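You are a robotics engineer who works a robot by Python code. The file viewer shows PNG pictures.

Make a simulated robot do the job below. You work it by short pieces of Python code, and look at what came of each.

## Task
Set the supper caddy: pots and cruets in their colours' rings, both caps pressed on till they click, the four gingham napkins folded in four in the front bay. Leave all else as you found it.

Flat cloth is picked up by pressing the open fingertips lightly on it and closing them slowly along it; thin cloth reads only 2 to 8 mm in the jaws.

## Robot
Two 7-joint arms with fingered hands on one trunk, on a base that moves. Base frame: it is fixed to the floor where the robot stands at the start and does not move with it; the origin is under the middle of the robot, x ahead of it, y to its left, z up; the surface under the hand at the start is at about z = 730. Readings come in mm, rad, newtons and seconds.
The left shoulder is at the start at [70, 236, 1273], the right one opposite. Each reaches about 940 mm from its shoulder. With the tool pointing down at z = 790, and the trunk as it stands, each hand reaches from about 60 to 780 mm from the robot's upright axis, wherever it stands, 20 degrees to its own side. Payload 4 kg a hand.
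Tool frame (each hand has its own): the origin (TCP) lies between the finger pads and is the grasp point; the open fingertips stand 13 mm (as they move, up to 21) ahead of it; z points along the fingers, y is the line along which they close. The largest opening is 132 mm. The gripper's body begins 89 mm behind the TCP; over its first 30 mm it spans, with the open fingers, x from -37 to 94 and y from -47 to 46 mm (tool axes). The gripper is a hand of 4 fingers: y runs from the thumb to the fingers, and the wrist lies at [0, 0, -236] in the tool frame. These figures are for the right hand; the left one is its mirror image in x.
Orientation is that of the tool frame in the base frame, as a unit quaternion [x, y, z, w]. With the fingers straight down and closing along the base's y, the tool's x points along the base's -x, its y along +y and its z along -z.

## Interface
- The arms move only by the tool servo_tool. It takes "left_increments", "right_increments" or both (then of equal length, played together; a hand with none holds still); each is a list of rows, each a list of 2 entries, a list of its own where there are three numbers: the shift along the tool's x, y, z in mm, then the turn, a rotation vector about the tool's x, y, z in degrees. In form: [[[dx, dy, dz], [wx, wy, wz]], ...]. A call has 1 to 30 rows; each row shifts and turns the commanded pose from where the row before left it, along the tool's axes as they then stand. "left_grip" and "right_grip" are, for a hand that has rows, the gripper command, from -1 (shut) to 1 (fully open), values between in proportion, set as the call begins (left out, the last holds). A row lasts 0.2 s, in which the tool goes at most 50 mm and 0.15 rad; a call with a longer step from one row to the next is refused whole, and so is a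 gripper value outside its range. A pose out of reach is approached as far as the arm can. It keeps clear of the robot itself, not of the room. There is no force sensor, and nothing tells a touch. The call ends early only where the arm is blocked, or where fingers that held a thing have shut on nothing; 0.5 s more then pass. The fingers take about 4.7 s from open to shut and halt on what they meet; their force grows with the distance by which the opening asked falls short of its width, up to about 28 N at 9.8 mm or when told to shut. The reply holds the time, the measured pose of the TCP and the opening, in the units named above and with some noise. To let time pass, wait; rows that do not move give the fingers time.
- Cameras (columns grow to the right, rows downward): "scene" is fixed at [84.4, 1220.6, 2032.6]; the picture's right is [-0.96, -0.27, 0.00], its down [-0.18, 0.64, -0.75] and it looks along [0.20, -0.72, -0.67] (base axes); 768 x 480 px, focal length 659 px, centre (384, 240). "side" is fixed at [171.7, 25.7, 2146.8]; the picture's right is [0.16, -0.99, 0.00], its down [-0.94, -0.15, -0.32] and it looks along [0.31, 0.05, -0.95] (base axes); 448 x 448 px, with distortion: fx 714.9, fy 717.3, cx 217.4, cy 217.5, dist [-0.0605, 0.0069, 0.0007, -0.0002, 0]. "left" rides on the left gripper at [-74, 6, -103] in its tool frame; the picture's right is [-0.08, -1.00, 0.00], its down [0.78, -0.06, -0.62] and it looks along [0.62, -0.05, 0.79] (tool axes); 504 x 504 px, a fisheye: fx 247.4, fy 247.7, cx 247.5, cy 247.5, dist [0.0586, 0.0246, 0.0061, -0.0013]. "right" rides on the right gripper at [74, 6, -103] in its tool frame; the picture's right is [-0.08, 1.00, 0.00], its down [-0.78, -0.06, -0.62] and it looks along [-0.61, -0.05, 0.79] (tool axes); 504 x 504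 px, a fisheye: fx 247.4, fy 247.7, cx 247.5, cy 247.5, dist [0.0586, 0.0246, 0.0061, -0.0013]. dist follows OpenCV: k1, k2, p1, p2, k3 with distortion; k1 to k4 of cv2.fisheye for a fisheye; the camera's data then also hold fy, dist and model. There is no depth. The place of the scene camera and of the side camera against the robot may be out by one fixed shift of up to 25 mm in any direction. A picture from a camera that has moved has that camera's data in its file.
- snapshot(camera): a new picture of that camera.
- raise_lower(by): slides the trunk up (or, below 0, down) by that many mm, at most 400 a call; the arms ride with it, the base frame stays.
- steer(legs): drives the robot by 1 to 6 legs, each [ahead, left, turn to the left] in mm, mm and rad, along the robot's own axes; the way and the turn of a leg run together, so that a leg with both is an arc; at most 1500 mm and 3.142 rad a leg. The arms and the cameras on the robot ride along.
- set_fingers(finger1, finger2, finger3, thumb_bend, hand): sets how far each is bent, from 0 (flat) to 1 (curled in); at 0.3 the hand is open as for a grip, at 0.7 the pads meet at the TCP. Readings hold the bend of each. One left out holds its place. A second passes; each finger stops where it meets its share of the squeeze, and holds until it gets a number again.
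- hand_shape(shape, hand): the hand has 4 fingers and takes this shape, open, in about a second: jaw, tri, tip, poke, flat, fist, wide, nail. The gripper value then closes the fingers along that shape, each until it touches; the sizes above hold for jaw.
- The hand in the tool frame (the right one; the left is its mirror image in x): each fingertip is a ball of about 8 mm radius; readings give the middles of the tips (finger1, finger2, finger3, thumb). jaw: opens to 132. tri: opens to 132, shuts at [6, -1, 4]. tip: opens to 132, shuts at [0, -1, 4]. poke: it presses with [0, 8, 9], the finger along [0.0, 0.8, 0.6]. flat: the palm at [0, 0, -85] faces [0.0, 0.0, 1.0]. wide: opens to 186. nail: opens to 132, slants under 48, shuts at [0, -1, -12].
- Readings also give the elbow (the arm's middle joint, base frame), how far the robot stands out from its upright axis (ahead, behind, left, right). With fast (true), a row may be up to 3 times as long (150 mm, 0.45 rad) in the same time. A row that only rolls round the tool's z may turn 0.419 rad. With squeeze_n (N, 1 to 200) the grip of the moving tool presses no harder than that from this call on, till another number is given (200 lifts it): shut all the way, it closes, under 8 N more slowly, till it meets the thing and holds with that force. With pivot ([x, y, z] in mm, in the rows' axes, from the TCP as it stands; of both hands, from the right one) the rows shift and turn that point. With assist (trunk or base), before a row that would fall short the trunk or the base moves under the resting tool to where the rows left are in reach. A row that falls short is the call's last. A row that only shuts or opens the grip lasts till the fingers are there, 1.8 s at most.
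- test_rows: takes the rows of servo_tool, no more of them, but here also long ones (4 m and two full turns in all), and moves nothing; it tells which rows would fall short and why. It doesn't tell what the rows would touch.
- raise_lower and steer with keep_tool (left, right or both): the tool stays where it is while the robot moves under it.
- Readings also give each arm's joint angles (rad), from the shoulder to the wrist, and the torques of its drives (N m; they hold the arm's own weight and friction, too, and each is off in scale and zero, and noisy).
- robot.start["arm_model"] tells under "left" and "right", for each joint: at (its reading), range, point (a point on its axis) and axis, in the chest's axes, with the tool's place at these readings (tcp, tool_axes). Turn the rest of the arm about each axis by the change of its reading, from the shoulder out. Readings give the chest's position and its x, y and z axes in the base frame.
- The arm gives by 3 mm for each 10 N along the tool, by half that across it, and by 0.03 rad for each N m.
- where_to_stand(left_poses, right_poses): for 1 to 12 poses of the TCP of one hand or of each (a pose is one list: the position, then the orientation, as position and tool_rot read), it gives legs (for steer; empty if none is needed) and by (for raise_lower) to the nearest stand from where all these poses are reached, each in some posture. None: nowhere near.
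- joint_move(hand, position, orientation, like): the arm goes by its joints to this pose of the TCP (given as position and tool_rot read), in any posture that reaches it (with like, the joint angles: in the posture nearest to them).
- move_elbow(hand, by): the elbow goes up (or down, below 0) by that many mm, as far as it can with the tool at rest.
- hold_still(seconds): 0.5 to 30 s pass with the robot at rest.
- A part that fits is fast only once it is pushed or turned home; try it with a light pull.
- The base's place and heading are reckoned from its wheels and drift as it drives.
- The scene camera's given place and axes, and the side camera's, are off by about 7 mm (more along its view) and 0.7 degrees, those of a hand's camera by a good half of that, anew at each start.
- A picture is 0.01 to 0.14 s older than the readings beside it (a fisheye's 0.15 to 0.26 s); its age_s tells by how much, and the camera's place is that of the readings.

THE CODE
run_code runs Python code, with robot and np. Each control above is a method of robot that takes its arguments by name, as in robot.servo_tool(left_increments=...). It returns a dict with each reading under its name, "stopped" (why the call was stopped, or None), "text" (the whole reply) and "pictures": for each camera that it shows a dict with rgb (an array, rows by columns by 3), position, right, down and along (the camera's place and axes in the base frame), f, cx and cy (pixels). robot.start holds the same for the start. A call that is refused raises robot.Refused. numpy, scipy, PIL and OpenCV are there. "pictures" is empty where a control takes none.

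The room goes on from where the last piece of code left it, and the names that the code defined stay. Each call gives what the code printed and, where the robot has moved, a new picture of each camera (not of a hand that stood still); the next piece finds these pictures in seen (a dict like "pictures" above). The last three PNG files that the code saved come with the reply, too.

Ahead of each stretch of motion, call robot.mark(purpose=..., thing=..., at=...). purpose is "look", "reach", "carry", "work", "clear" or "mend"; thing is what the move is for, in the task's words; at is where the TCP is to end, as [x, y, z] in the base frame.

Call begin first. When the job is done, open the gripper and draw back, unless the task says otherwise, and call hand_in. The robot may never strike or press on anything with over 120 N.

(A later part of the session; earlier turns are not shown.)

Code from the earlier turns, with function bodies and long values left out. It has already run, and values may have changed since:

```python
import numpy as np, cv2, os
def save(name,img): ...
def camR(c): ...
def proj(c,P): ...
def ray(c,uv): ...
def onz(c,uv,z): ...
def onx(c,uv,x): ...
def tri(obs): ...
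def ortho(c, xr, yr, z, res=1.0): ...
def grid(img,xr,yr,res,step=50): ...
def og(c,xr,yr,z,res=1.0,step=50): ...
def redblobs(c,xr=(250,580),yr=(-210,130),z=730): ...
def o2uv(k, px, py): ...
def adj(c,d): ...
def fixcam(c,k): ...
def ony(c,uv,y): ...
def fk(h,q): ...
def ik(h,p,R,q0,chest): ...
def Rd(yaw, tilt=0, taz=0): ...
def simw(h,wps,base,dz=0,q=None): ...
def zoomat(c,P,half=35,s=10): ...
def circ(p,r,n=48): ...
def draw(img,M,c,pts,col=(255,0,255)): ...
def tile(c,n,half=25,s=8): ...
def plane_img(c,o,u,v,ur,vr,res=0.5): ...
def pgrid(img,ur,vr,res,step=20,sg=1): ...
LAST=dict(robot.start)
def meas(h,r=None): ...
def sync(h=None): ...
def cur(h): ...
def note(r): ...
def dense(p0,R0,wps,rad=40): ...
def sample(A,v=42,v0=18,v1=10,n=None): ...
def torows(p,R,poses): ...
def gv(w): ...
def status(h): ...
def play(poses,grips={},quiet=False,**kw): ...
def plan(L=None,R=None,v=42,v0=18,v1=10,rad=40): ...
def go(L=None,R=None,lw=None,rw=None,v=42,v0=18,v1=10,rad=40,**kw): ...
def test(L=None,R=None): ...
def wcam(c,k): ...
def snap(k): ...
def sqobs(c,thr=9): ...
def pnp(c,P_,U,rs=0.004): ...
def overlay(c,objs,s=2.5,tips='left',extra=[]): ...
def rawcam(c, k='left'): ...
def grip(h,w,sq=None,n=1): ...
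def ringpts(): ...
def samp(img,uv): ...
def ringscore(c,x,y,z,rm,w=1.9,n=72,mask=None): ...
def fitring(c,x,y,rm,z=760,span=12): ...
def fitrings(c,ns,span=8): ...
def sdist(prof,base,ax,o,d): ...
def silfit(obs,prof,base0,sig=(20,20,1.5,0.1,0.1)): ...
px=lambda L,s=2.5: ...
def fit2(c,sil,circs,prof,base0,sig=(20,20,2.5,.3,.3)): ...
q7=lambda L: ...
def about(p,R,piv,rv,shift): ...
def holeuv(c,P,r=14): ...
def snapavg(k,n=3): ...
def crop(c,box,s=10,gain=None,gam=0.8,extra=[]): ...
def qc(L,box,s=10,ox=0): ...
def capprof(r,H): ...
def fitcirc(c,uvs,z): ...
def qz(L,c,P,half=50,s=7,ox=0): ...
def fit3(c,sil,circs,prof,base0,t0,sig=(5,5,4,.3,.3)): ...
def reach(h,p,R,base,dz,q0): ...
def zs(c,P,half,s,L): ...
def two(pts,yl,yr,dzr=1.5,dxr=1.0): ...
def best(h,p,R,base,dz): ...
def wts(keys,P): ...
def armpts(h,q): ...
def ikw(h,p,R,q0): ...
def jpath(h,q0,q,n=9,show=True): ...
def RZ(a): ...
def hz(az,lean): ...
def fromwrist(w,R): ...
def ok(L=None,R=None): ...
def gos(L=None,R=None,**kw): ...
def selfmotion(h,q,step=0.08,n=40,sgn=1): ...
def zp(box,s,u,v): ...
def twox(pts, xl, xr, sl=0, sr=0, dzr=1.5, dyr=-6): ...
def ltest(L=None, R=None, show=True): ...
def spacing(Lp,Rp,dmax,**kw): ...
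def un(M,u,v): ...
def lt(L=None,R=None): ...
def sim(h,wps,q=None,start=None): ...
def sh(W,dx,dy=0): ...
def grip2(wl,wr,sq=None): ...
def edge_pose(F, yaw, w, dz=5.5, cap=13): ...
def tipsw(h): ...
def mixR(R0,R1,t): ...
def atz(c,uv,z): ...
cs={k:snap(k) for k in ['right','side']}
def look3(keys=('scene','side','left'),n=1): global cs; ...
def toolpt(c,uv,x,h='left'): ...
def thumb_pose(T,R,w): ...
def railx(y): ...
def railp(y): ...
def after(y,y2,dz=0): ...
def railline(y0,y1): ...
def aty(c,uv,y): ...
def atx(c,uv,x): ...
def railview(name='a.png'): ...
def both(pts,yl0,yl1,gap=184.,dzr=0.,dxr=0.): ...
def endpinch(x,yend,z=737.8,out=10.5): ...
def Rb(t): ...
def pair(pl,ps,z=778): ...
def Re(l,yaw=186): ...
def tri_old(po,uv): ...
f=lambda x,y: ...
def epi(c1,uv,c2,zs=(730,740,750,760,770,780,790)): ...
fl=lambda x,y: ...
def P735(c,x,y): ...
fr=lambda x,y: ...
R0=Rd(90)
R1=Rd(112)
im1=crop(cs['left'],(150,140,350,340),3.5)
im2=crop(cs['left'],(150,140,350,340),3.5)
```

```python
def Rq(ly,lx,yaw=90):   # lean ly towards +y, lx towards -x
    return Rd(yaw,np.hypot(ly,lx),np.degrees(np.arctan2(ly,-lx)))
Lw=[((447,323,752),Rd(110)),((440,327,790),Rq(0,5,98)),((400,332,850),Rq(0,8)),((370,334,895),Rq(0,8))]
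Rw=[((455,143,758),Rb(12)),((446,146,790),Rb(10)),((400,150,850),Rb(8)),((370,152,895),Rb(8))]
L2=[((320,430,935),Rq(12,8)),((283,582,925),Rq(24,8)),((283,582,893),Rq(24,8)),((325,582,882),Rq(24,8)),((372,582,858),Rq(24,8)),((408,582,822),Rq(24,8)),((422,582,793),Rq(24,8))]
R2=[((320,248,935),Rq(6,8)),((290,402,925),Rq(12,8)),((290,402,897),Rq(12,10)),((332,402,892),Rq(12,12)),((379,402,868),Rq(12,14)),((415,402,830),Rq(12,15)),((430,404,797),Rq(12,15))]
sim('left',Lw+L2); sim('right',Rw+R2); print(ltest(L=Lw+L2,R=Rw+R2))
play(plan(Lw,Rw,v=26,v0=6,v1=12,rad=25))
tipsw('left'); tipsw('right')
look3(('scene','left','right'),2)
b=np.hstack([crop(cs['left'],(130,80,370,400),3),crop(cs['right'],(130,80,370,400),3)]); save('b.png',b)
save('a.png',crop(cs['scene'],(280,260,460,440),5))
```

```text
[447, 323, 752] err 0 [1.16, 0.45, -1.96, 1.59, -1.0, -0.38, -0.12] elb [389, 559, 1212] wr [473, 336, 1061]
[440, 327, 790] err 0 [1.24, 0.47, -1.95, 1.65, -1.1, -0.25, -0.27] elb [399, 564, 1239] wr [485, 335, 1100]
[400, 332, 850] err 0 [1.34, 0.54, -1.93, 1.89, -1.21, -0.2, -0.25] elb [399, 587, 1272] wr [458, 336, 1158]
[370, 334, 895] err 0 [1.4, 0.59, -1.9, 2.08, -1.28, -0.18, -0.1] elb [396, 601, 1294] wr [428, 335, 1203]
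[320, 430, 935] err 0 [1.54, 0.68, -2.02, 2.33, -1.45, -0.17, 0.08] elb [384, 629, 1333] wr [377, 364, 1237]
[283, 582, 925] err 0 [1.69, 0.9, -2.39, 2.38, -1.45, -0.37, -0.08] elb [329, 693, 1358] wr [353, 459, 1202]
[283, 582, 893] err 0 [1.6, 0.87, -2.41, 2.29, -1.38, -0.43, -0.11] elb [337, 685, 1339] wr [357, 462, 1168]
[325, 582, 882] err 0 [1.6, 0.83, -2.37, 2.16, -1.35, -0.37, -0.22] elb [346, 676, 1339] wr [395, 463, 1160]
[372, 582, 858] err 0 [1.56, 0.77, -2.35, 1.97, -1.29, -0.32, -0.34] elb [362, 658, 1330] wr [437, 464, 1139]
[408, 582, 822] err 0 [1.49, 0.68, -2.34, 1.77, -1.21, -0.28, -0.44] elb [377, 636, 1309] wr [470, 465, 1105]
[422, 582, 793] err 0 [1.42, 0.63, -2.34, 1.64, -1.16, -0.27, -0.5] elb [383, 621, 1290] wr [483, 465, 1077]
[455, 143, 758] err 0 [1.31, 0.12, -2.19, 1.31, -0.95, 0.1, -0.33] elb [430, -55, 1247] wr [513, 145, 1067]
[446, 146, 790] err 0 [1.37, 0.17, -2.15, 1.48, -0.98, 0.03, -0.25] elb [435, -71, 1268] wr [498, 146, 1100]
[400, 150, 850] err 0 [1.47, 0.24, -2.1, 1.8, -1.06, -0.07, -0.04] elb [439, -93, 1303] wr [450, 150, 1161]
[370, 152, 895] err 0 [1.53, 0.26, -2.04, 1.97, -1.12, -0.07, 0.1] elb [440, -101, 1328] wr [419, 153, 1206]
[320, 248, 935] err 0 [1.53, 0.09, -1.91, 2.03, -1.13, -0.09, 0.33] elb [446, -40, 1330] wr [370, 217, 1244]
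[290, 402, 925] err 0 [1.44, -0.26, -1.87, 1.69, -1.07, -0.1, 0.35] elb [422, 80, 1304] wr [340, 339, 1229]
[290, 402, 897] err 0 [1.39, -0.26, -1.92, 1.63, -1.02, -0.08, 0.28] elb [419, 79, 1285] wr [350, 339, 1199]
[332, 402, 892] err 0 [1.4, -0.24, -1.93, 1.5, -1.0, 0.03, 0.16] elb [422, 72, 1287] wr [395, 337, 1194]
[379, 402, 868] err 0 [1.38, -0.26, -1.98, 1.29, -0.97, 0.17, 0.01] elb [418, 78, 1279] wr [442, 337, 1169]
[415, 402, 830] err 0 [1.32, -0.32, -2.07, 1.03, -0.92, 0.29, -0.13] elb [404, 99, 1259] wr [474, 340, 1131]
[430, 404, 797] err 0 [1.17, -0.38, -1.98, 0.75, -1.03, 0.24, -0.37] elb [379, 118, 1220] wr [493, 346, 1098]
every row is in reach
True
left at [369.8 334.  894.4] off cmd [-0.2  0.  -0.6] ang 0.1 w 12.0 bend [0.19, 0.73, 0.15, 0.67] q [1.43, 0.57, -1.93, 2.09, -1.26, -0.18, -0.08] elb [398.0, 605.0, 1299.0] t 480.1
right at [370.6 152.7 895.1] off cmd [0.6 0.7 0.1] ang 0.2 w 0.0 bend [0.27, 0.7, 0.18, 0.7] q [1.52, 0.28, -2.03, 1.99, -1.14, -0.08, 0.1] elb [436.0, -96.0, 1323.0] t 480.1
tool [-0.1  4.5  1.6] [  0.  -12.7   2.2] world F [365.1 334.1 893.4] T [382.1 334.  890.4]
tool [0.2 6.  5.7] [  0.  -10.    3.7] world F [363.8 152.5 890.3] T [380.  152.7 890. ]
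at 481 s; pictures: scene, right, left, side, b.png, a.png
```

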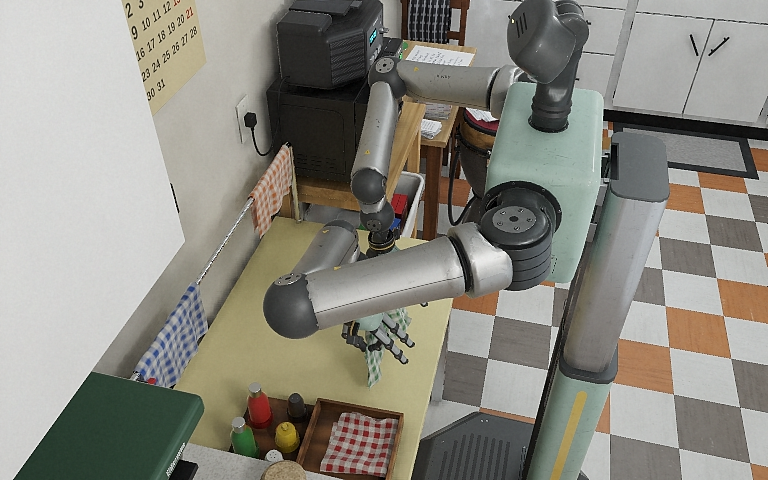

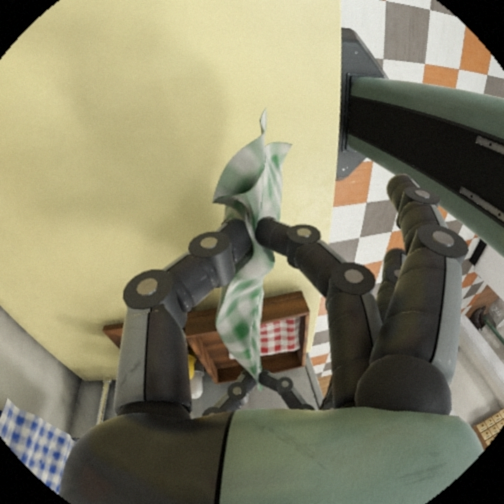

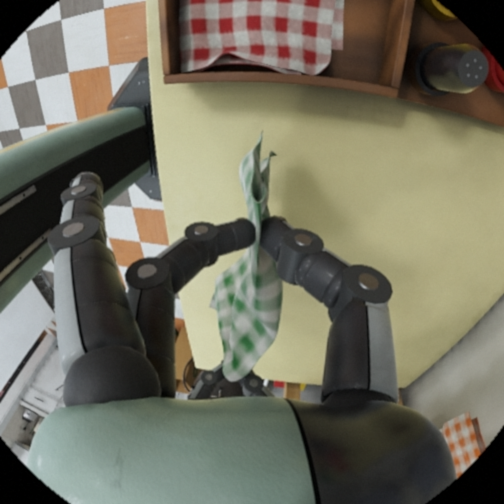

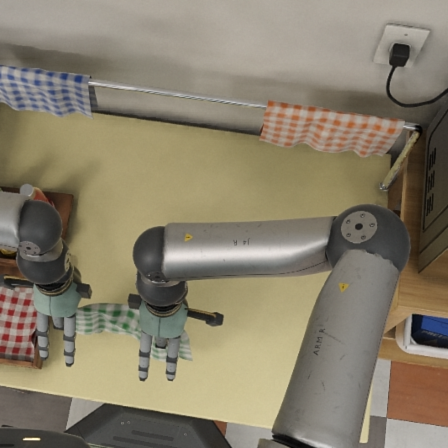

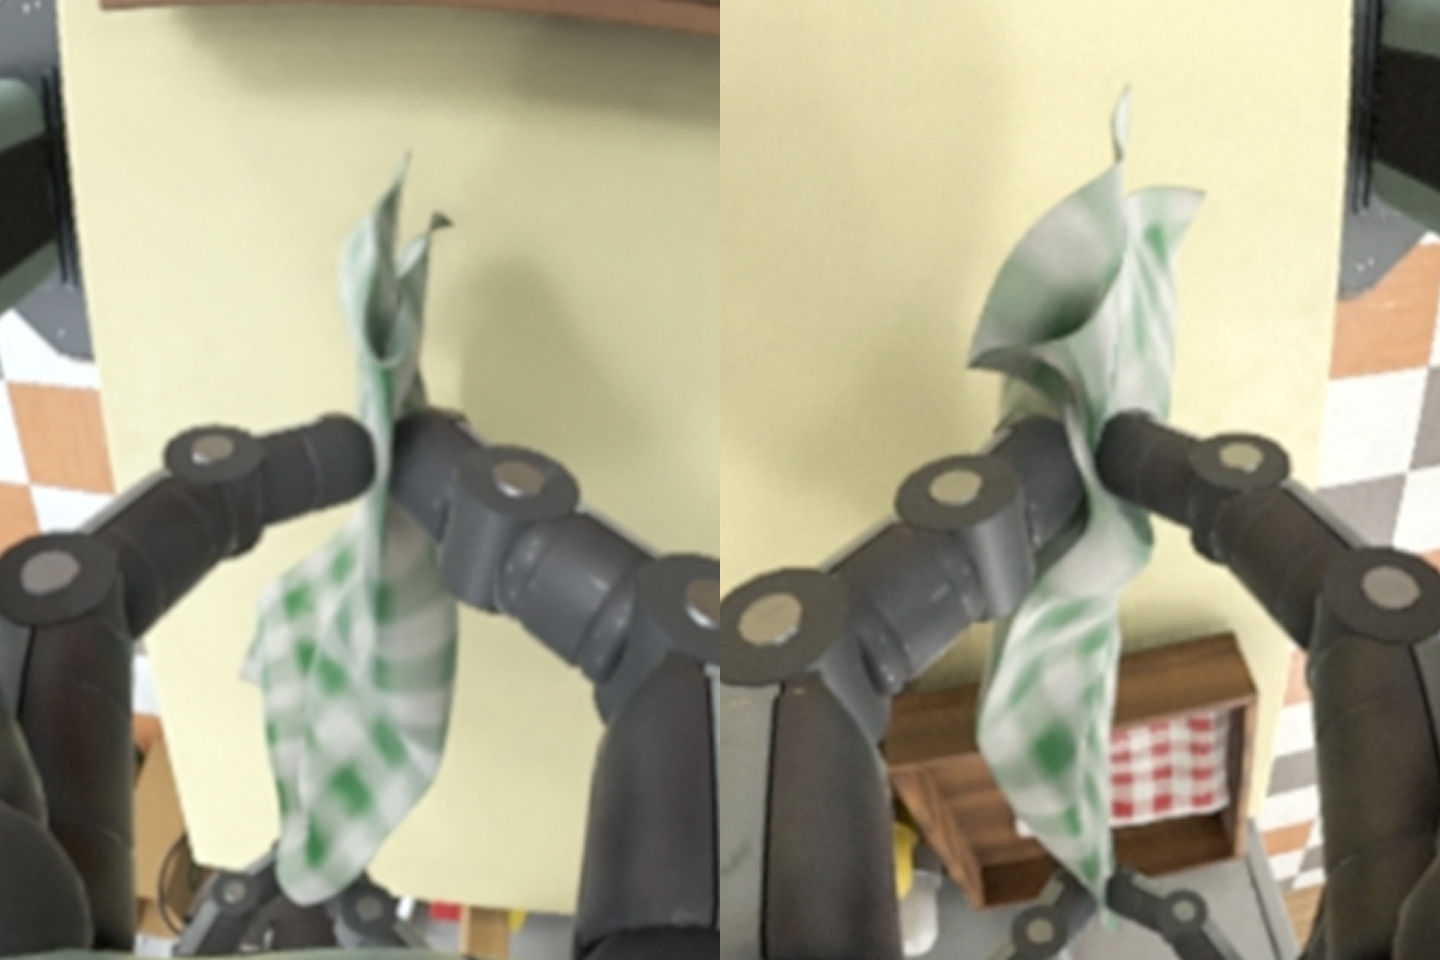

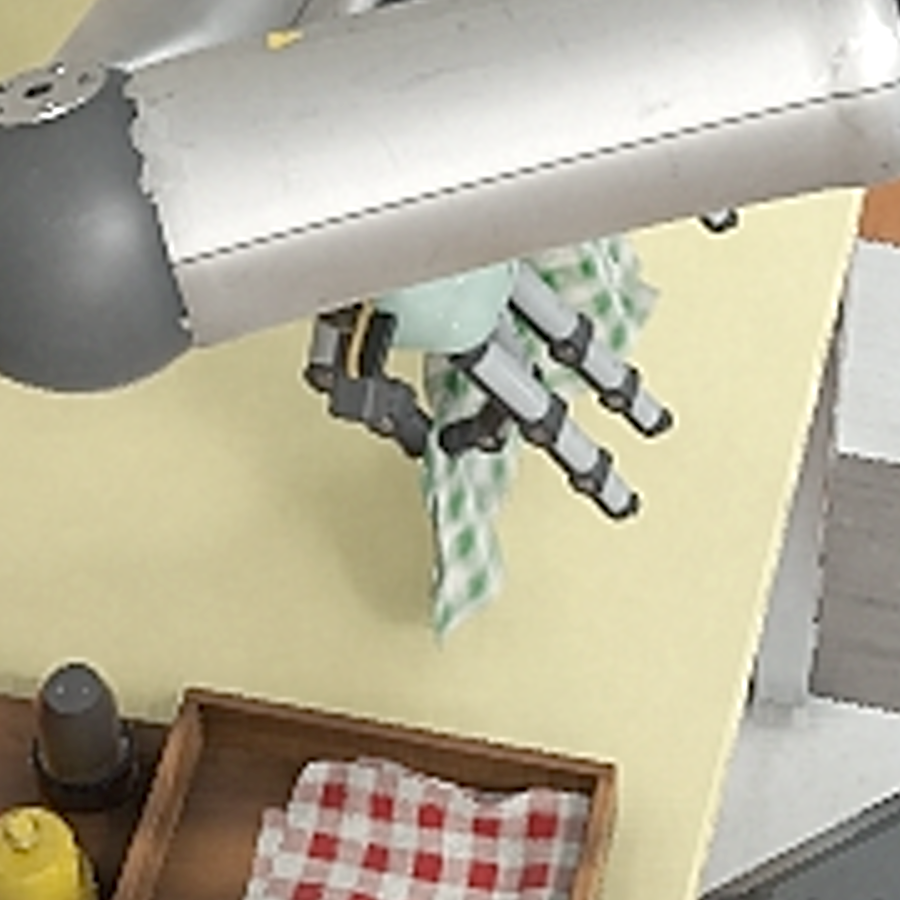

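```python
robot.mark(purpose='carry',thing='green napkin (into the front bay, halved)',at=[286,583,900])
Lw=[((335,420,930),Rq(10,8)),((288,560,928),Rq(22,8)),((286,583,903),Rq(24,8))]
Rw=[((337,234,930),Rq(5,8)),((295,374,928),Rq(11,8)),((293,397,905),Rq(12,10))]
assert ok(Lw,Rw)
play(plan(Lw,Rw,v=30,v0=12,v1=8,rad=40))
look3(('scene','left','right'),2)
b=np.hstack([crop(cs['left'],(100,40,400,400),2.5),crop(cs['right'],(100,40,400,400),2.5)]); save('b.png',b)
save('a.png',crop(cs['scene'],(280,300,460,480),5))
```

```text
left at [285.7 583.5 902.1] off cmd [-0.3  0.5 -0.9] ang 0.2 w 12.0 bend [0.19, 0.73, 0.15, 0.67] q [1.66, 0.84, -2.45, 2.32, -1.36, -0.41, -0.08] elb [342.0, 688.0, 1353.0] t 484.3
right at [294.6 397.9 904.1] off cmd [ 1.6  0.9 -0.9] ang 0.3 w 0.0 bend [0.27, 0.7, 0.18, 0.7] q [1.39, -0.22, -1.9, 1.66, -1.04, -0.1, 0.28] elb [420.0, 78.0, 1286.0] t 484.3
at 485 s; pictures: scene, right, left, side, b.png, a.png
```

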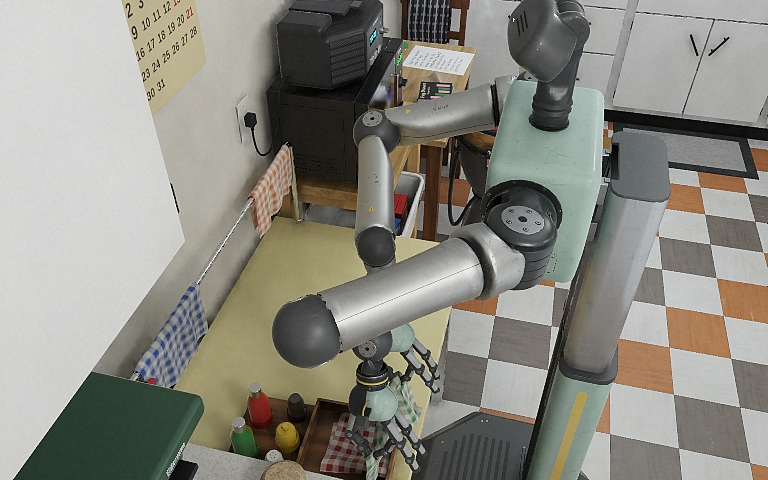

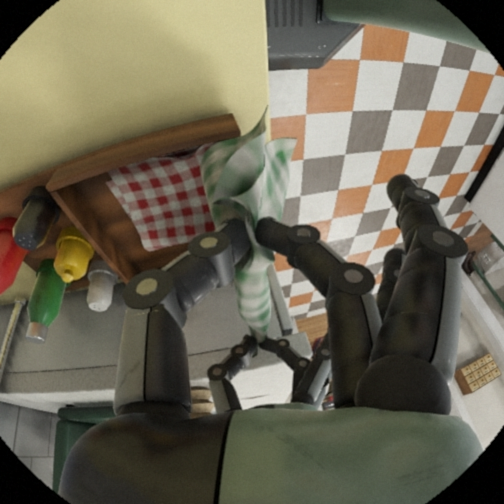

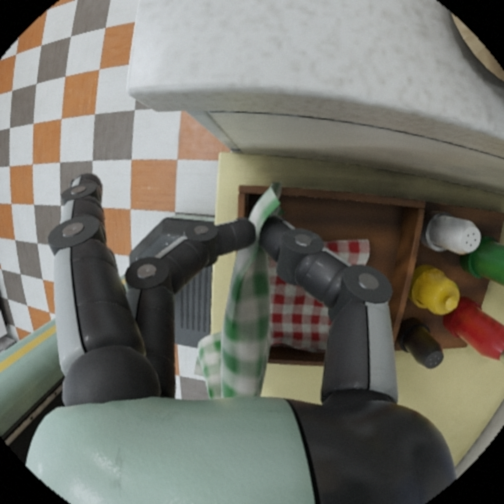

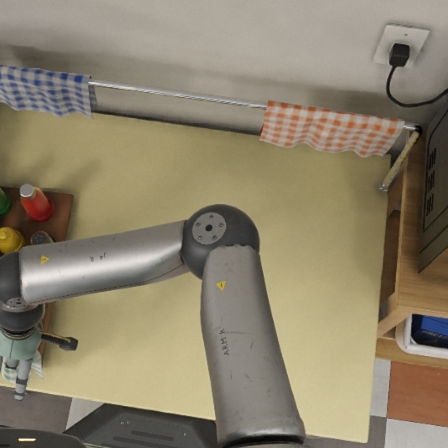

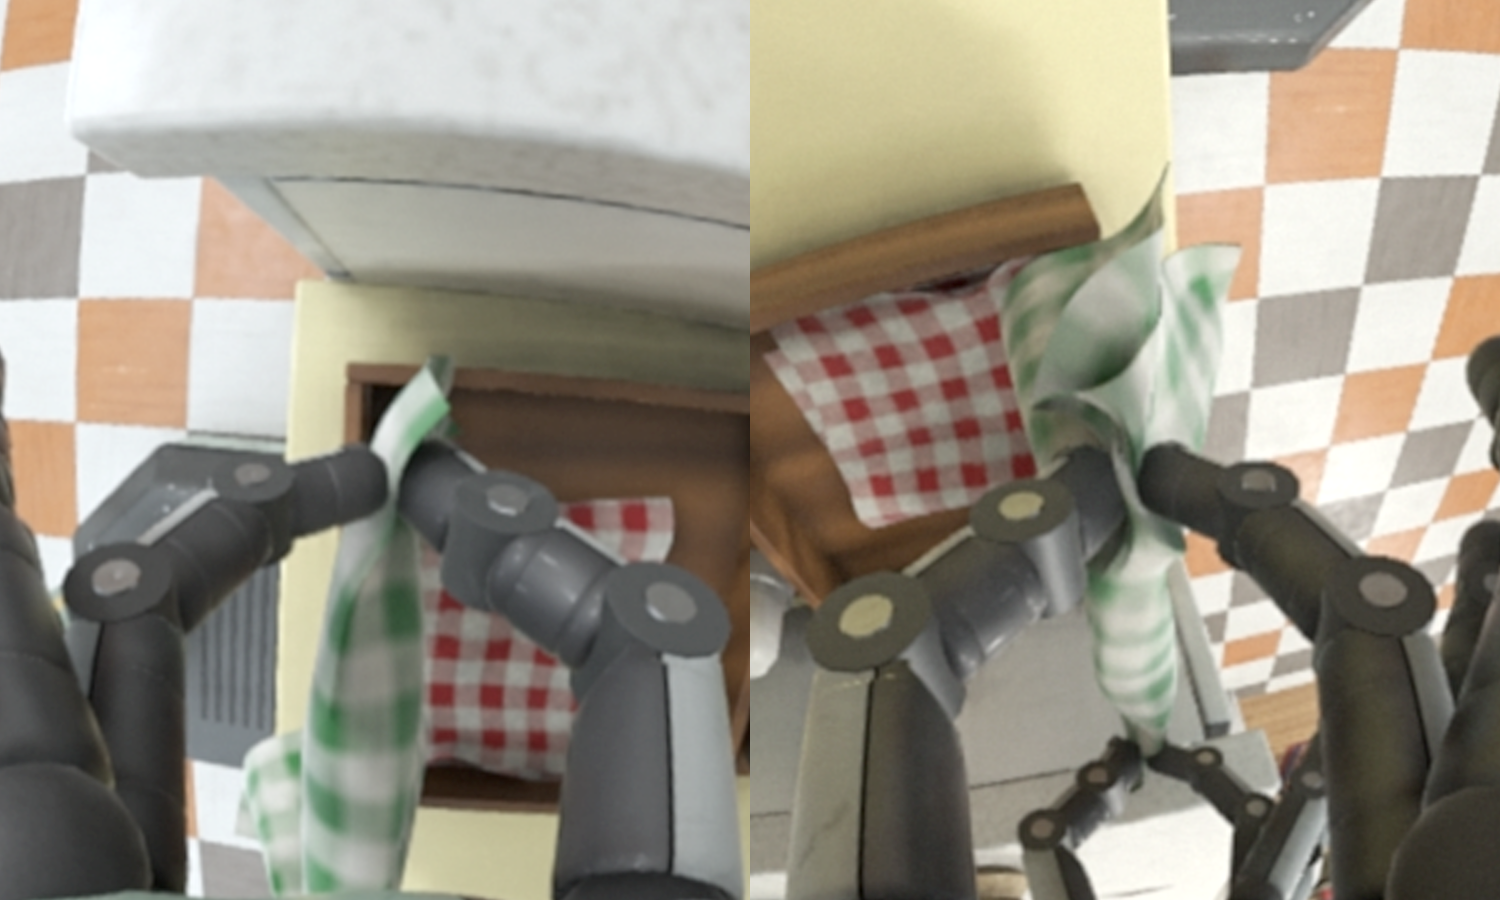

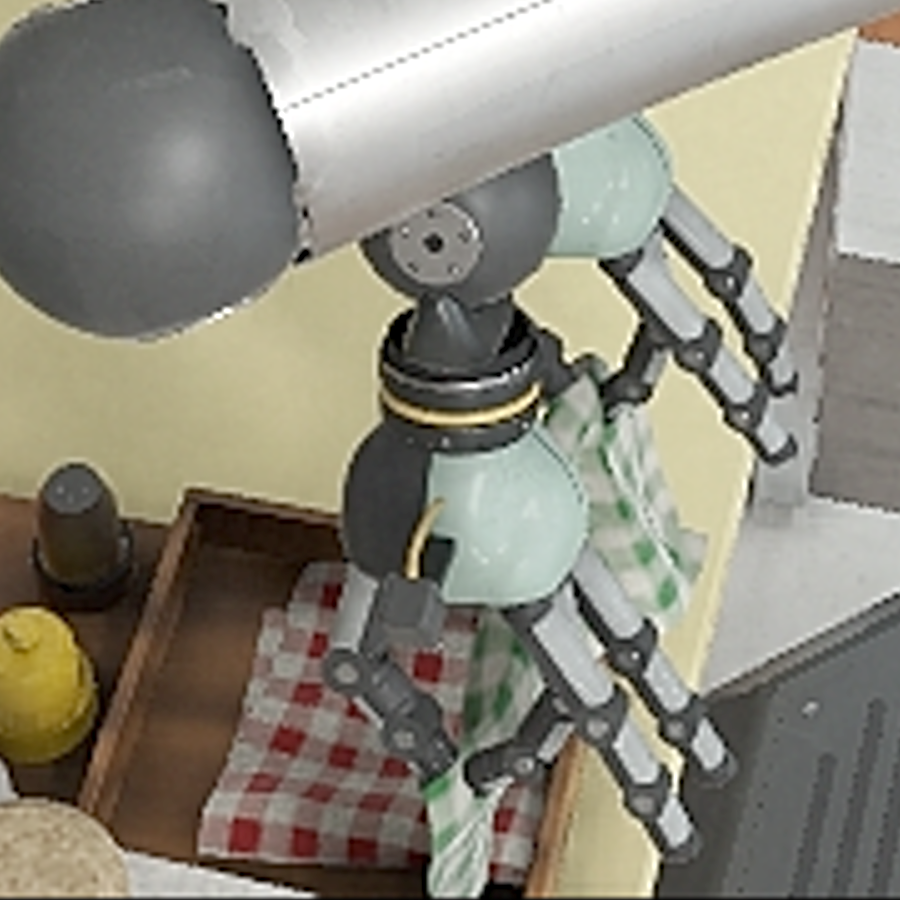

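```python
cl,cr,csc=cs['left'],cs['right'],cs['scene']
print(cr['position'],cl['position'])
for n,uv in (('back corner',(267,104)),('front corner',(296,138)),('flare',(200,152)),('crest end',(213,200))):
    print(n,[atz(cr,uv,z).round().tolist() for z in (770,785,800,850,890)])
print('scene',[atz(csc,(421,408),z).round().tolist() for z in (770,785,800)])
print('scene',[atz(csc,(416,423),z).round().tolist() for z in (770,785,800)])
print('left',[atz(cl,(197,372),z).round().tolist() for z in (770,785,800)],[atz(cl,(199,342),z).round().tolist() for z in (770,785,800)])
print('left end',[atz(cl,(274,183),z).round().tolist() for z in (770,785,800,850,890)])
save('a.png',crop(cr,(170,80,330,360),4))
save('b.png',og(cl,(230,480),(340,660),777,res=0.3,step=20))
save('c.png',og(cr,(230,480),(340,660),777,res=0.3,step=20))
```

```text
[304.5 304.6 989.3] [ 295.4  607.  1024.8]
back corner [[250.0, 376.0, 770.0], [254.0, 371.0, 785.0], [258.0, 366.0, 800.0], [270.0, 350.0, 850.0], [280.0, 337.0, 890.0]]
front corner [[221.0, 413.0, 770.0], [227.0, 406.0, 785.0], [233.0, 398.0, 800.0], [252.0, 374.0, 850.0], [267.0, 354.0, 890.0]]
flare [[316.0, 414.0, 770.0], [315.0, 407.0, 785.0], [315.0, 399.0, 800.0], [312.0, 374.0, 850.0], [310.0, 354.0, 890.0]]
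crest end [[313.0, 475.0, 770.0], [312.0, 463.0, 785.0], [312.0, 451.0, 800.0], [310.0, 413.0, 850.0], [308.0, 382.0, 890.0]]
scene [[236.0, 372.0, 770.0], [234.0, 382.0, 785.0], [232.0, 392.0, 800.0]]
scene [[238.0, 413.0, 770.0], [236.0, 423.0, 785.0], [234.0, 432.0, 800.0]]
left [[222.0, 363.0, 770.0], [227.0, 377.0, 785.0], [231.0, 392.0, 800.0]] [[225.0, 415.0, 770.0], [229.0, 426.0, 785.0], [233.0, 437.0, 800.0]]
left end [[295.0, 615.0, 770.0], [295.0, 614.0, 785.0], [295.0, 614.0, 800.0], [295.0, 612.0, 850.0], [295.0, 611.0, 890.0]]
at 485 s; pictures: a.png, b.png, c.png
```

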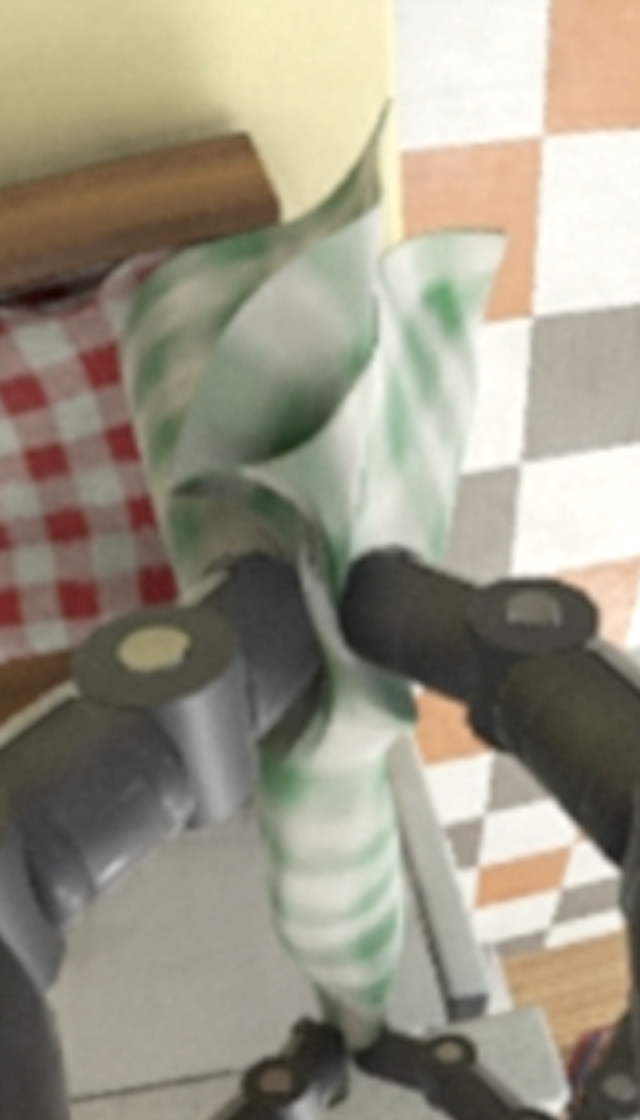

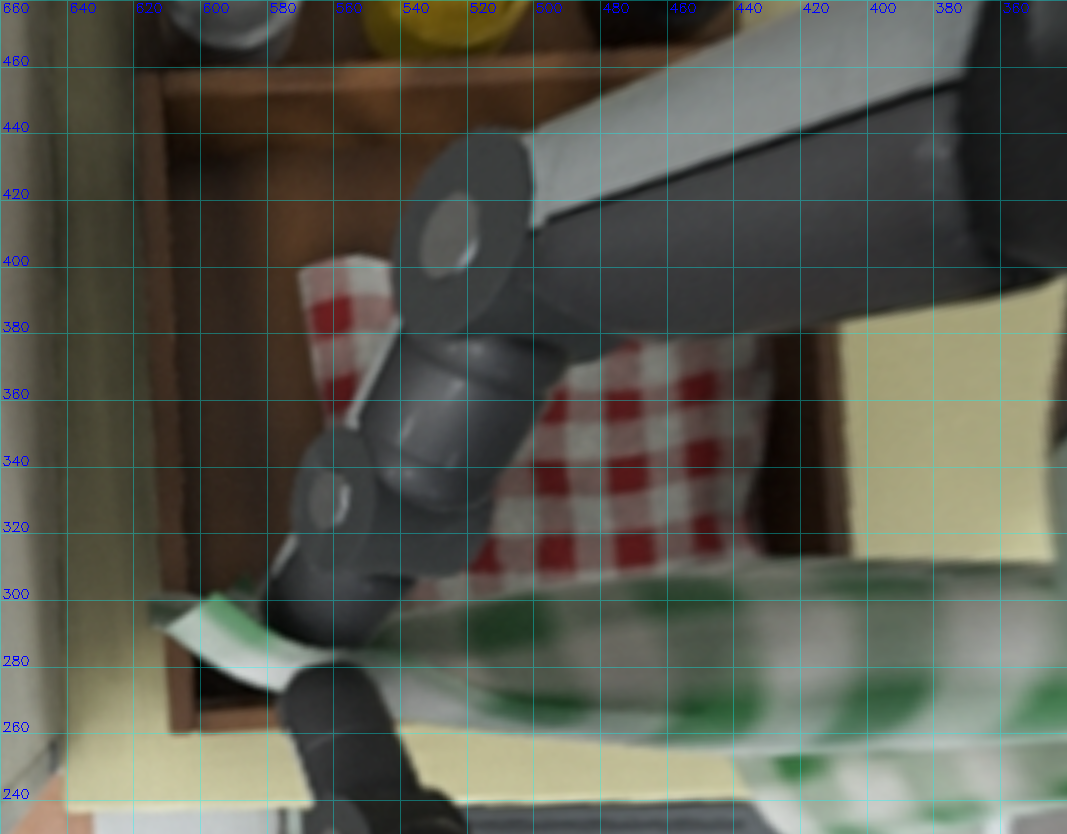

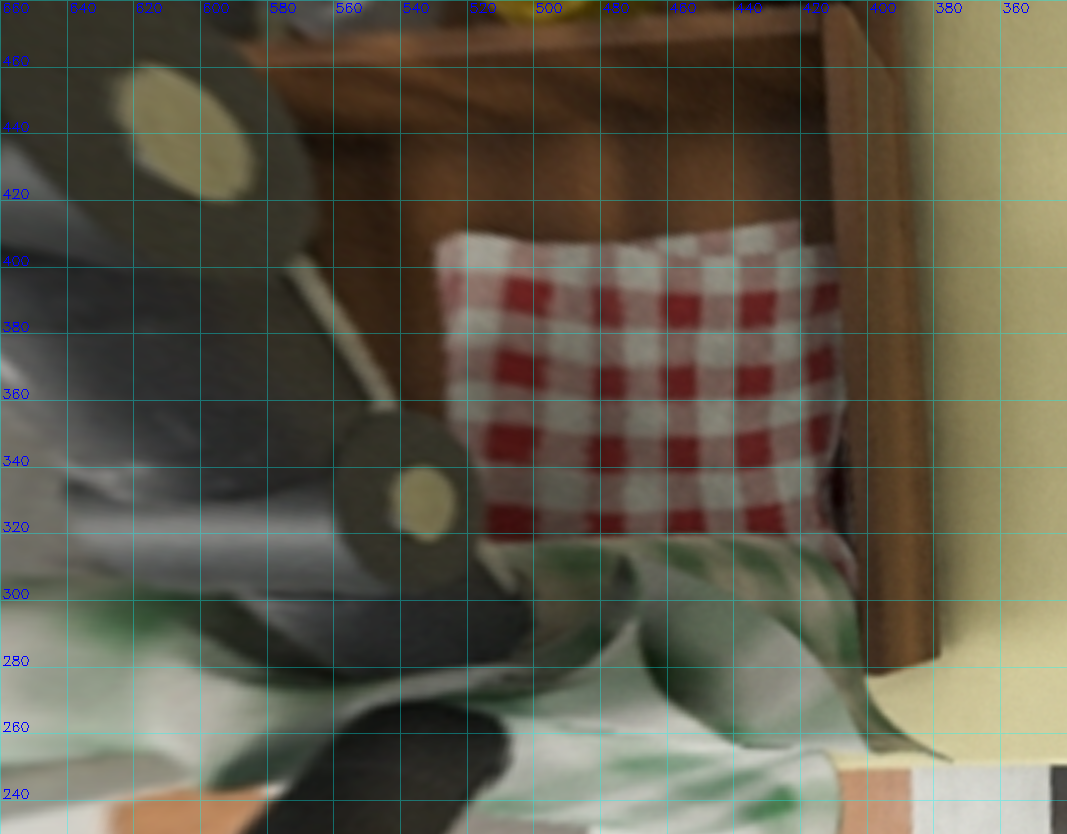

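```python
robot.mark(purpose='work',thing='green napkin (first fold, laid into the bay)',at=[420,578,793])
Lw=[((290,579,894),Rq(23,6)),((328,578,884),Rq(23,5))]
Rw=[((297,391,899),Rq(3,13)),((335,390,895),Rq(0,16))]
assert ok(Lw,Rw)
play(plan(Lw,Rw,v=12,v0=8,v1=8,rad=15))
look3(('scene','left','right'),2)
b=np.hstack([crop(cs['left'],(100,40,400,400),2.5),crop(cs['right'],(100,40,400,400),2.5)]); save('b.png',b)
save('a.png',crop(cs['scene'],(280,300,460,480),5))
```

```text
SHORT
clock: 486.2
left_position: [315.2, 584.9, 884.7]
left_tool_rot: [0.692, -0.692, -0.174, -0.109]
left_gripper_width: 12.0
left_shape: tip
left_bend: [0.19, 0.73, 0.15, 0.67]
left_fingertips: [[-22.8, 84.9, -0.1], [-0.1, 4.5, 1.6], [22.8, 89.5, -0.1], [0.0, -12.7, 2.2]]
left_joint angles: [1.627, 0.822, -2.423, 2.232, -1.314, -0.436, -0.145]
left_joint torques: [12.66, -1.23, 3.62, 1.77, -0.86, 0.0, 0.16]
left_elbow: [346.1, 683.0, 1347.1]
right_position: [304.2, 398.6, 897.0]
right_tool_rot: [-0.7, 0.704, 0.099, -0.066]
right_gripper_width: 0.0
right_shape: tip
right_bend: [0.27, 0.7, 0.18, 0.7]
right_fingertips: [[22.6, 77.4, 2.8], [0.2, 6.0, 5.7], [-22.4, 86.7, 0.6], [0.0, -10.0, 3.7]]
rig
right at [306.7 391.9 898. ] off cmd [-28.3   1.9   3. ] ang 3.7 w 0.0 bend [0.27, 0.7, 0.18, 0.7] q [1.4, -0.34, -1.92, 1.45, -1.17, 0.09, 0.23] elb [406.0, 115.0, 1294.0] t 486.2
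Traceback (most recent call last):
  File "code255", line 5, in <module>
    play(plan(Lw,Rw,v=12,v0=8,v1=8,rad=15))
    ~~~~^^^^^^^^^^^^^^^^^^^^^^^^^^^^^^^^^^^
  File "code10", line 73, in play
    print('SHORT'); print(r['text'][:700]); status(h); sync(h); raise RuntimeError('short')
                                                                ^^^^^^^^^^^^^^^^^^^^^^^^^^^
RuntimeError: short
at 486 s; pictures: scene, right, left, side
```

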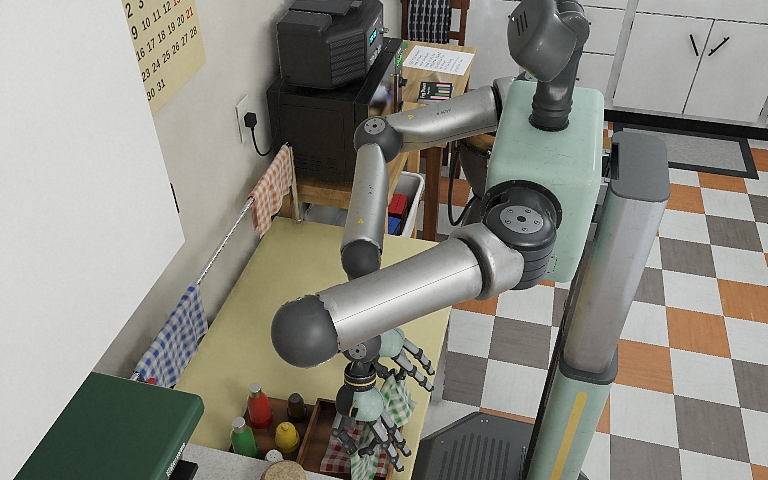

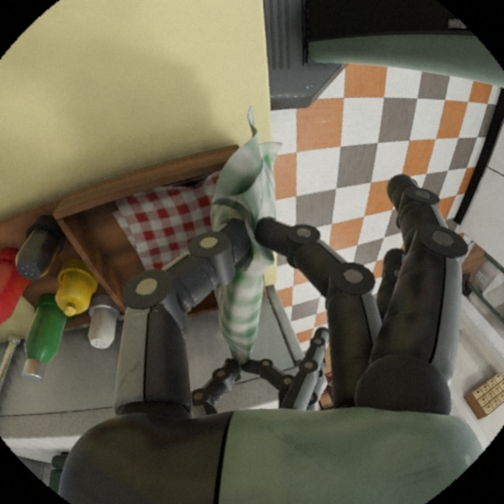

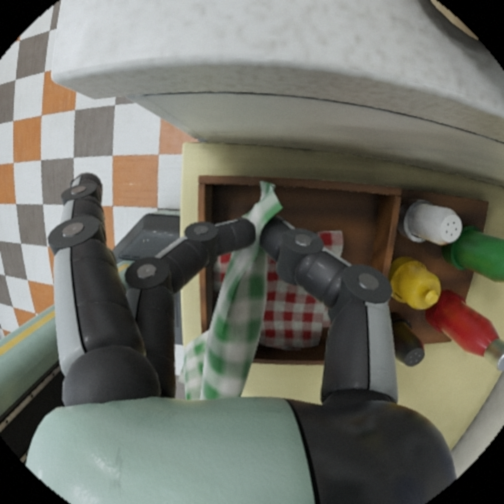

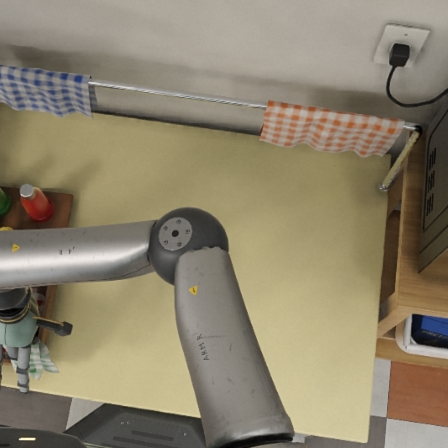

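```python
print(LAST['text'][-900:]); sync(); status('left'); status('right')
for h in ('left','right'):
    p,R,J=armpts(h,np.array(LAST[h+'_joint angles'])); print(h,np.round(J).tolist())
```

```text
t_tool_rot: [-0.7, 0.704, 0.099, -0.066]
right_gripper_width: 0.0
right_shape: tip
right_bend: [0.27, 0.7, 0.18, 0.7]
right_fingertips: [[22.6, 77.4, 2.8], [0.2, 6.0, 5.7], [-22.4, 86.7, 0.6], [0.0, -10.0, 3.7]]
right_joint angles: [1.405, -0.337, -1.916, 1.45, -1.166, 0.094, 0.232]
right_joint torques: [14.87, -3.56, 8.13, 1.19, 0.12, 0.35, 0.1]
right_elbow: [406.1, 115.1, 1293.8]
right hand out of reach, approached as far as the arm can: row 6 (row 6: the arm would meet the other arm; short by 9.0 mm and 0.017 rad)
left joints allow a turn about the tool's z of: [0.0, -1.92]
right joints allow a turn about the tool's z of: [0.175, -3.316]
trunk travel left (down, up): [-832.0, 108.0]
robot x, y, heading: [25.7, 203.7, 0.003]
stands out: [450.0, 290.0, 560.0, 310.0]
chest position: [28.8, 209.8, 1356.2]
chest axes: [[1.0, 0.0023, -0.0032], [-0.0023, 1.0, -0.0019], [0.0032, 0.0019, 1.0]]
left at [317.7 578.2 885.7] off cmd [0. 0. 0.] ang 0.0 w 12.0 bend [0.19, 0.73, 0.15, 0.67] q [1.63, 0.82, -2.42, 2.23, -1.31, -0.44, -0.14] elb [346.0, 683.0, 1347.0] t 486.2
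right at [306.7 391.9 898. ] off cmd [0. 0. 0.] ang 0.0 w 0.0 bend [0.27, 0.7, 0.18, 0.7] q [1.4, -0.34, -1.92, 1.45, -1.17, 0.09, 0.23] elb [406.0, 115.0, 1294.0] t 486.2
left [[97.0, 359.0, 1354.0], [97.0, 433.0, 1354.0], [167.0, 509.0, 1358.0], [348.0, 674.0, 1345.0], [375.0, 458.0, 1165.0], [336.0, 481.0, 1101.0], [332.0, 502.0, 1051.0]]
right [[98.0, 35.0, 1354.0], [98.0, -38.0, 1353.0], [195.0, -4.0, 1338.0], [410.0, 105.0, 1292.0], [370.0, 370.0, 1204.0], [359.0, 376.0, 1126.0], [347.0, 378.0, 1073.0]]
at 486 s; pictures: none, as the robot has not moved
```

```python
Lw=[((326,578,884),Rq(22,1)),((350,578,872),Rq(22,0)),((378,578,852),Rq(22,0)),((405,578,824),Rq(22,0))]
Rw=[((328,390,896),Rq(4,19)),((358,390,883),Rq(3,21)),((386,390,862),Rq(3,21)),((413,390,832),Rq(3,21))]
sim('left',Lw); sim('right',Rw)
assert ok(Lw,Rw)
play(plan(Lw,Rw,v=15,v0=8,v1=10,rad=15))
look3(('scene','left','right'),2)
b=np.hstack([crop(cs['left'],(100,40,400,400),2.5),crop(cs['right'],(100,40,400,400),2.5)]); save('b.png',b)
save('a.png',crop(cs['scene'],(280,300,460,480),5))
```

```text
[326, 578, 884] err 0 [1.64, 0.87, -2.44, 2.25, -1.28, -0.52, -0.18] elb [336, 686, 1347] wr [370, 471, 1168]
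[350, 578, 872] err 0 [1.62, 0.85, -2.42, 2.17, -1.24, -0.52, -0.24] elb [342, 680, 1343] wr [388, 472, 1158]
[378, 578, 852] err 0 [1.58, 0.81, -2.41, 2.05, -1.19, -0.48, -0.31] elb [352, 669, 1334] wr [413, 474, 1140]
[405, 578, 824] err 0 [1.52, 0.75, -2.39, 1.9, -1.12, -0.45, -0.39] elb [363, 654, 1319] wr [437, 475, 1113]
[328, 390, 896] err 0 [1.4, -0.32, -1.92, 1.32, -1.15, 0.24, 0.09] elb [411, 100, 1288] wr [412, 367, 1197]
[358, 390, 883] err 0 [1.39, -0.37, -1.98, 1.13, -1.15, 0.36, -0.03] elb [404, 115, 1286] wr [443, 375, 1182]
[386, 390, 862] err 4 [1.18, -0.38, -1.71, 0.83, -1.4, 0.08, -0.35] elb [383, 121, 1231] wr [491, 371, 1159]
[413, 390, 832] err 18 [1.16, -0.38, -1.78, 0.74, -1.32, 0.13, -0.43] elb [381, 120, 1224] wr [504, 357, 1134]
right hand would fall short: row 4, 5, 6 (row 4: the arm would meet the robot's body; short by 10.0 mm and 0.0 rad; the last pose is in reach with the trunk moved by -100.0 mm; with assist the robot looks for a place from which the rows are in reach)
left fingertips at the last pose, as now bent (base frame): [[317.0, 607.0, 831.0], [397.0, 585.0, 822.0], [313.0, 563.0, 816.0], [414.0, 586.0, 821.0]]
right fingertips at the last pose, as now bent (base frame): [[337.0, 374.0, 854.0], [401.0, 397.0, 827.0], [330.0, 419.0, 861.0], [418.0, 398.0, 823.0]]
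Traceback (most recent call last):
  File "code257", line 4, in <module>
    assert ok(Lw,Rw)
           ~~^^^^^^^
AssertionError
at 487 s; pictures: scene, side
```

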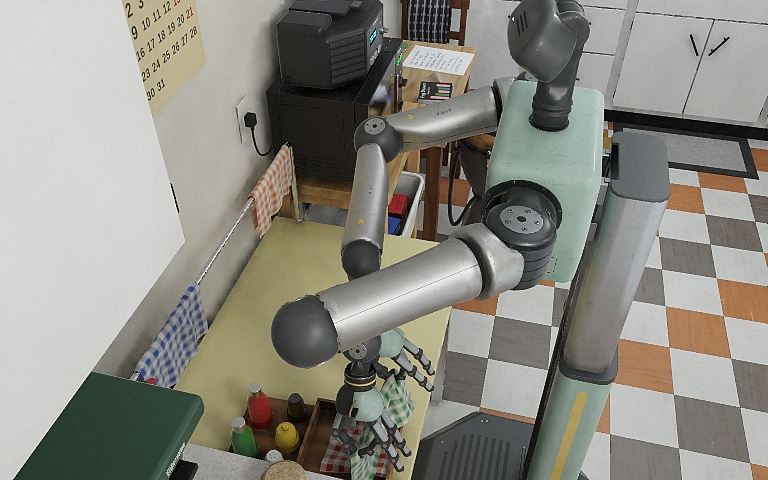

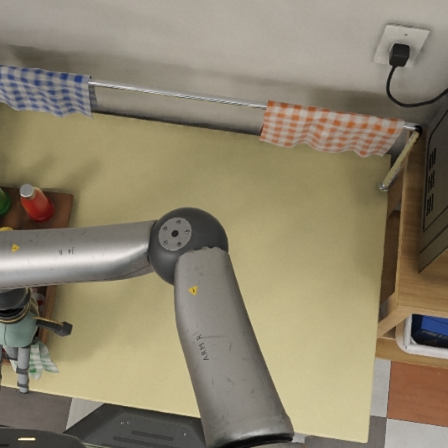

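```python
def okp(poses,show=True):
    n=len(next(iter(poses.values()))); idx=np.unique(np.linspace(0,n-1,min(n,30)).round().astype(int))
    args={h+'_increments':torows(*cur(h),[poses[h][i] for i in idx]) for h in poses}
    t=robot.test_rows(**args)['text']; good='fall short' not in t
    if not good and show: print('\n'.join(l[:260] for l in t.split('\n') if 'fingertips' not in l))
    return good
def mk(ll,rl):
    Lw=[((326,578,884),Rq(*ll)),((350,578,872),Rq(*ll)),((378,578,852),Rq(*ll)),((405,578,824),Rq(*ll)),((421,578,794),Rq(*ll))]
    Rw=[((328,390,896),Rq(*rl)),((358,390,883),Rq(*rl)),((386,390,862),Rq(*rl)),((413,390,832),Rq(*rl)),((429,391,798),Rq(*rl))]
    return Lw,Rw
for ll,rl in [((21,0),(8,12)),((21,0),(10,10)),((21,2),(12,12)),((20,0),(6,8)),((21,-4),(6,10))]:
    print(ll,rl,okp(plan(*mk(ll,rl),v=15,v0=8,v1=10,rad=15)))
c=snap('left') if 0 else seen.get('left',cs['left'])
c=snapavg('left',2)
for uv in [(100,68),(200,62),(300,66),(400,80),(150,95),(300,92),(400,110)]:
    print(uv,[atz(c,uv,z).round().tolist() for z in (870,905)])
```

```text
(21, 0) (8, 12) True
(21, 0) (10, 10) True
(21, 2) (12, 12) True
(20, 0) (6, 8) True
(21, -4) (6, 10) True
(100, 68) [[214.0, 674.0, 870.0], [241.0, 657.0, 905.0]]
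(200, 62) [[280.0, 673.0, 870.0], [291.0, 656.0, 905.0]]
(300, 66) [[336.0, 674.0, 870.0], [333.0, 656.0, 905.0]]
(400, 80) [[396.0, 677.0, 870.0], [377.0, 659.0, 905.0]]
(150, 95) [[252.0, 654.0, 870.0], [269.0, 641.0, 905.0]]
(300, 92) [[337.0, 658.0, 870.0], [334.0, 644.0, 905.0]]
(400, 110) [[397.0, 658.0, 870.0], [378.0, 645.0, 905.0]]
at 487 s; pictures: scene, side
```

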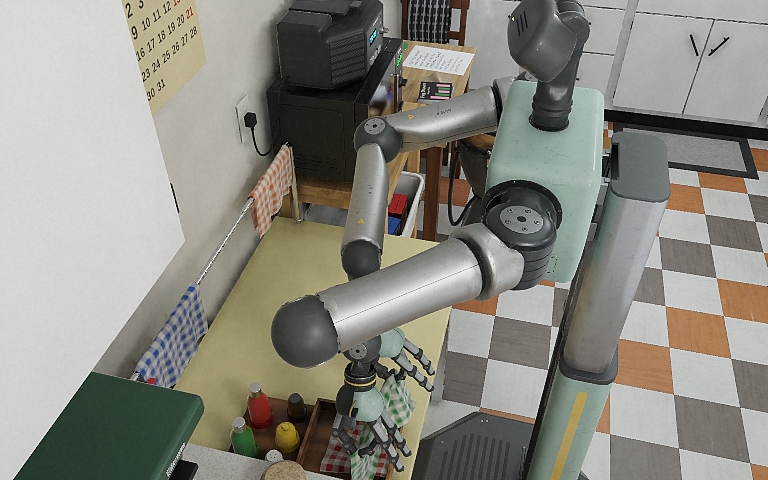

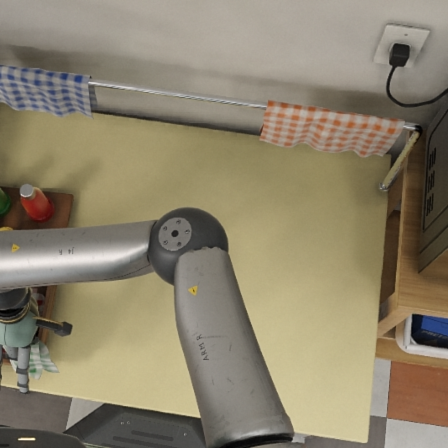

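```python
Lw,Rw=mk((20,0),(7,10))
ps=plan(Lw[:4],Rw[:4],v=15,v0=8,v1=10,rad=15); assert okp(ps); play(ps)
look3(('scene','left','right'),2)
b=np.hstack([crop(cs['left'],(100,40,400,400),2.5),crop(cs['right'],(100,40,400,400),2.5)]); save('b.png',b)
save('a.png',crop(cs['scene'],(280,300,460,480),5))
```

```text
left at [404.7 578.7 823.9] off cmd [-0.3  0.7 -0.1] ang 0.2 w 12.0 bend [0.19, 0.73, 0.15, 0.67] q [1.44, 0.84, -2.23, 1.92, -1.19, -0.5, -0.45] elb [338.0, 687.0, 1301.0] t 489.5
right at [412.8 390.8 832. ] off cmd [-0.2  0.8  0. ] ang 0.6 w 0.0 bend [0.27, 0.7, 0.18, 0.7] q [1.34, -0.33, -2.05, 1.12, -1.01, 0.16, -0.08] elb [403.0, 111.0, 1266.0] t 489.5
at 490 s; pictures: scene, right, left, side, b.png, a.png
```

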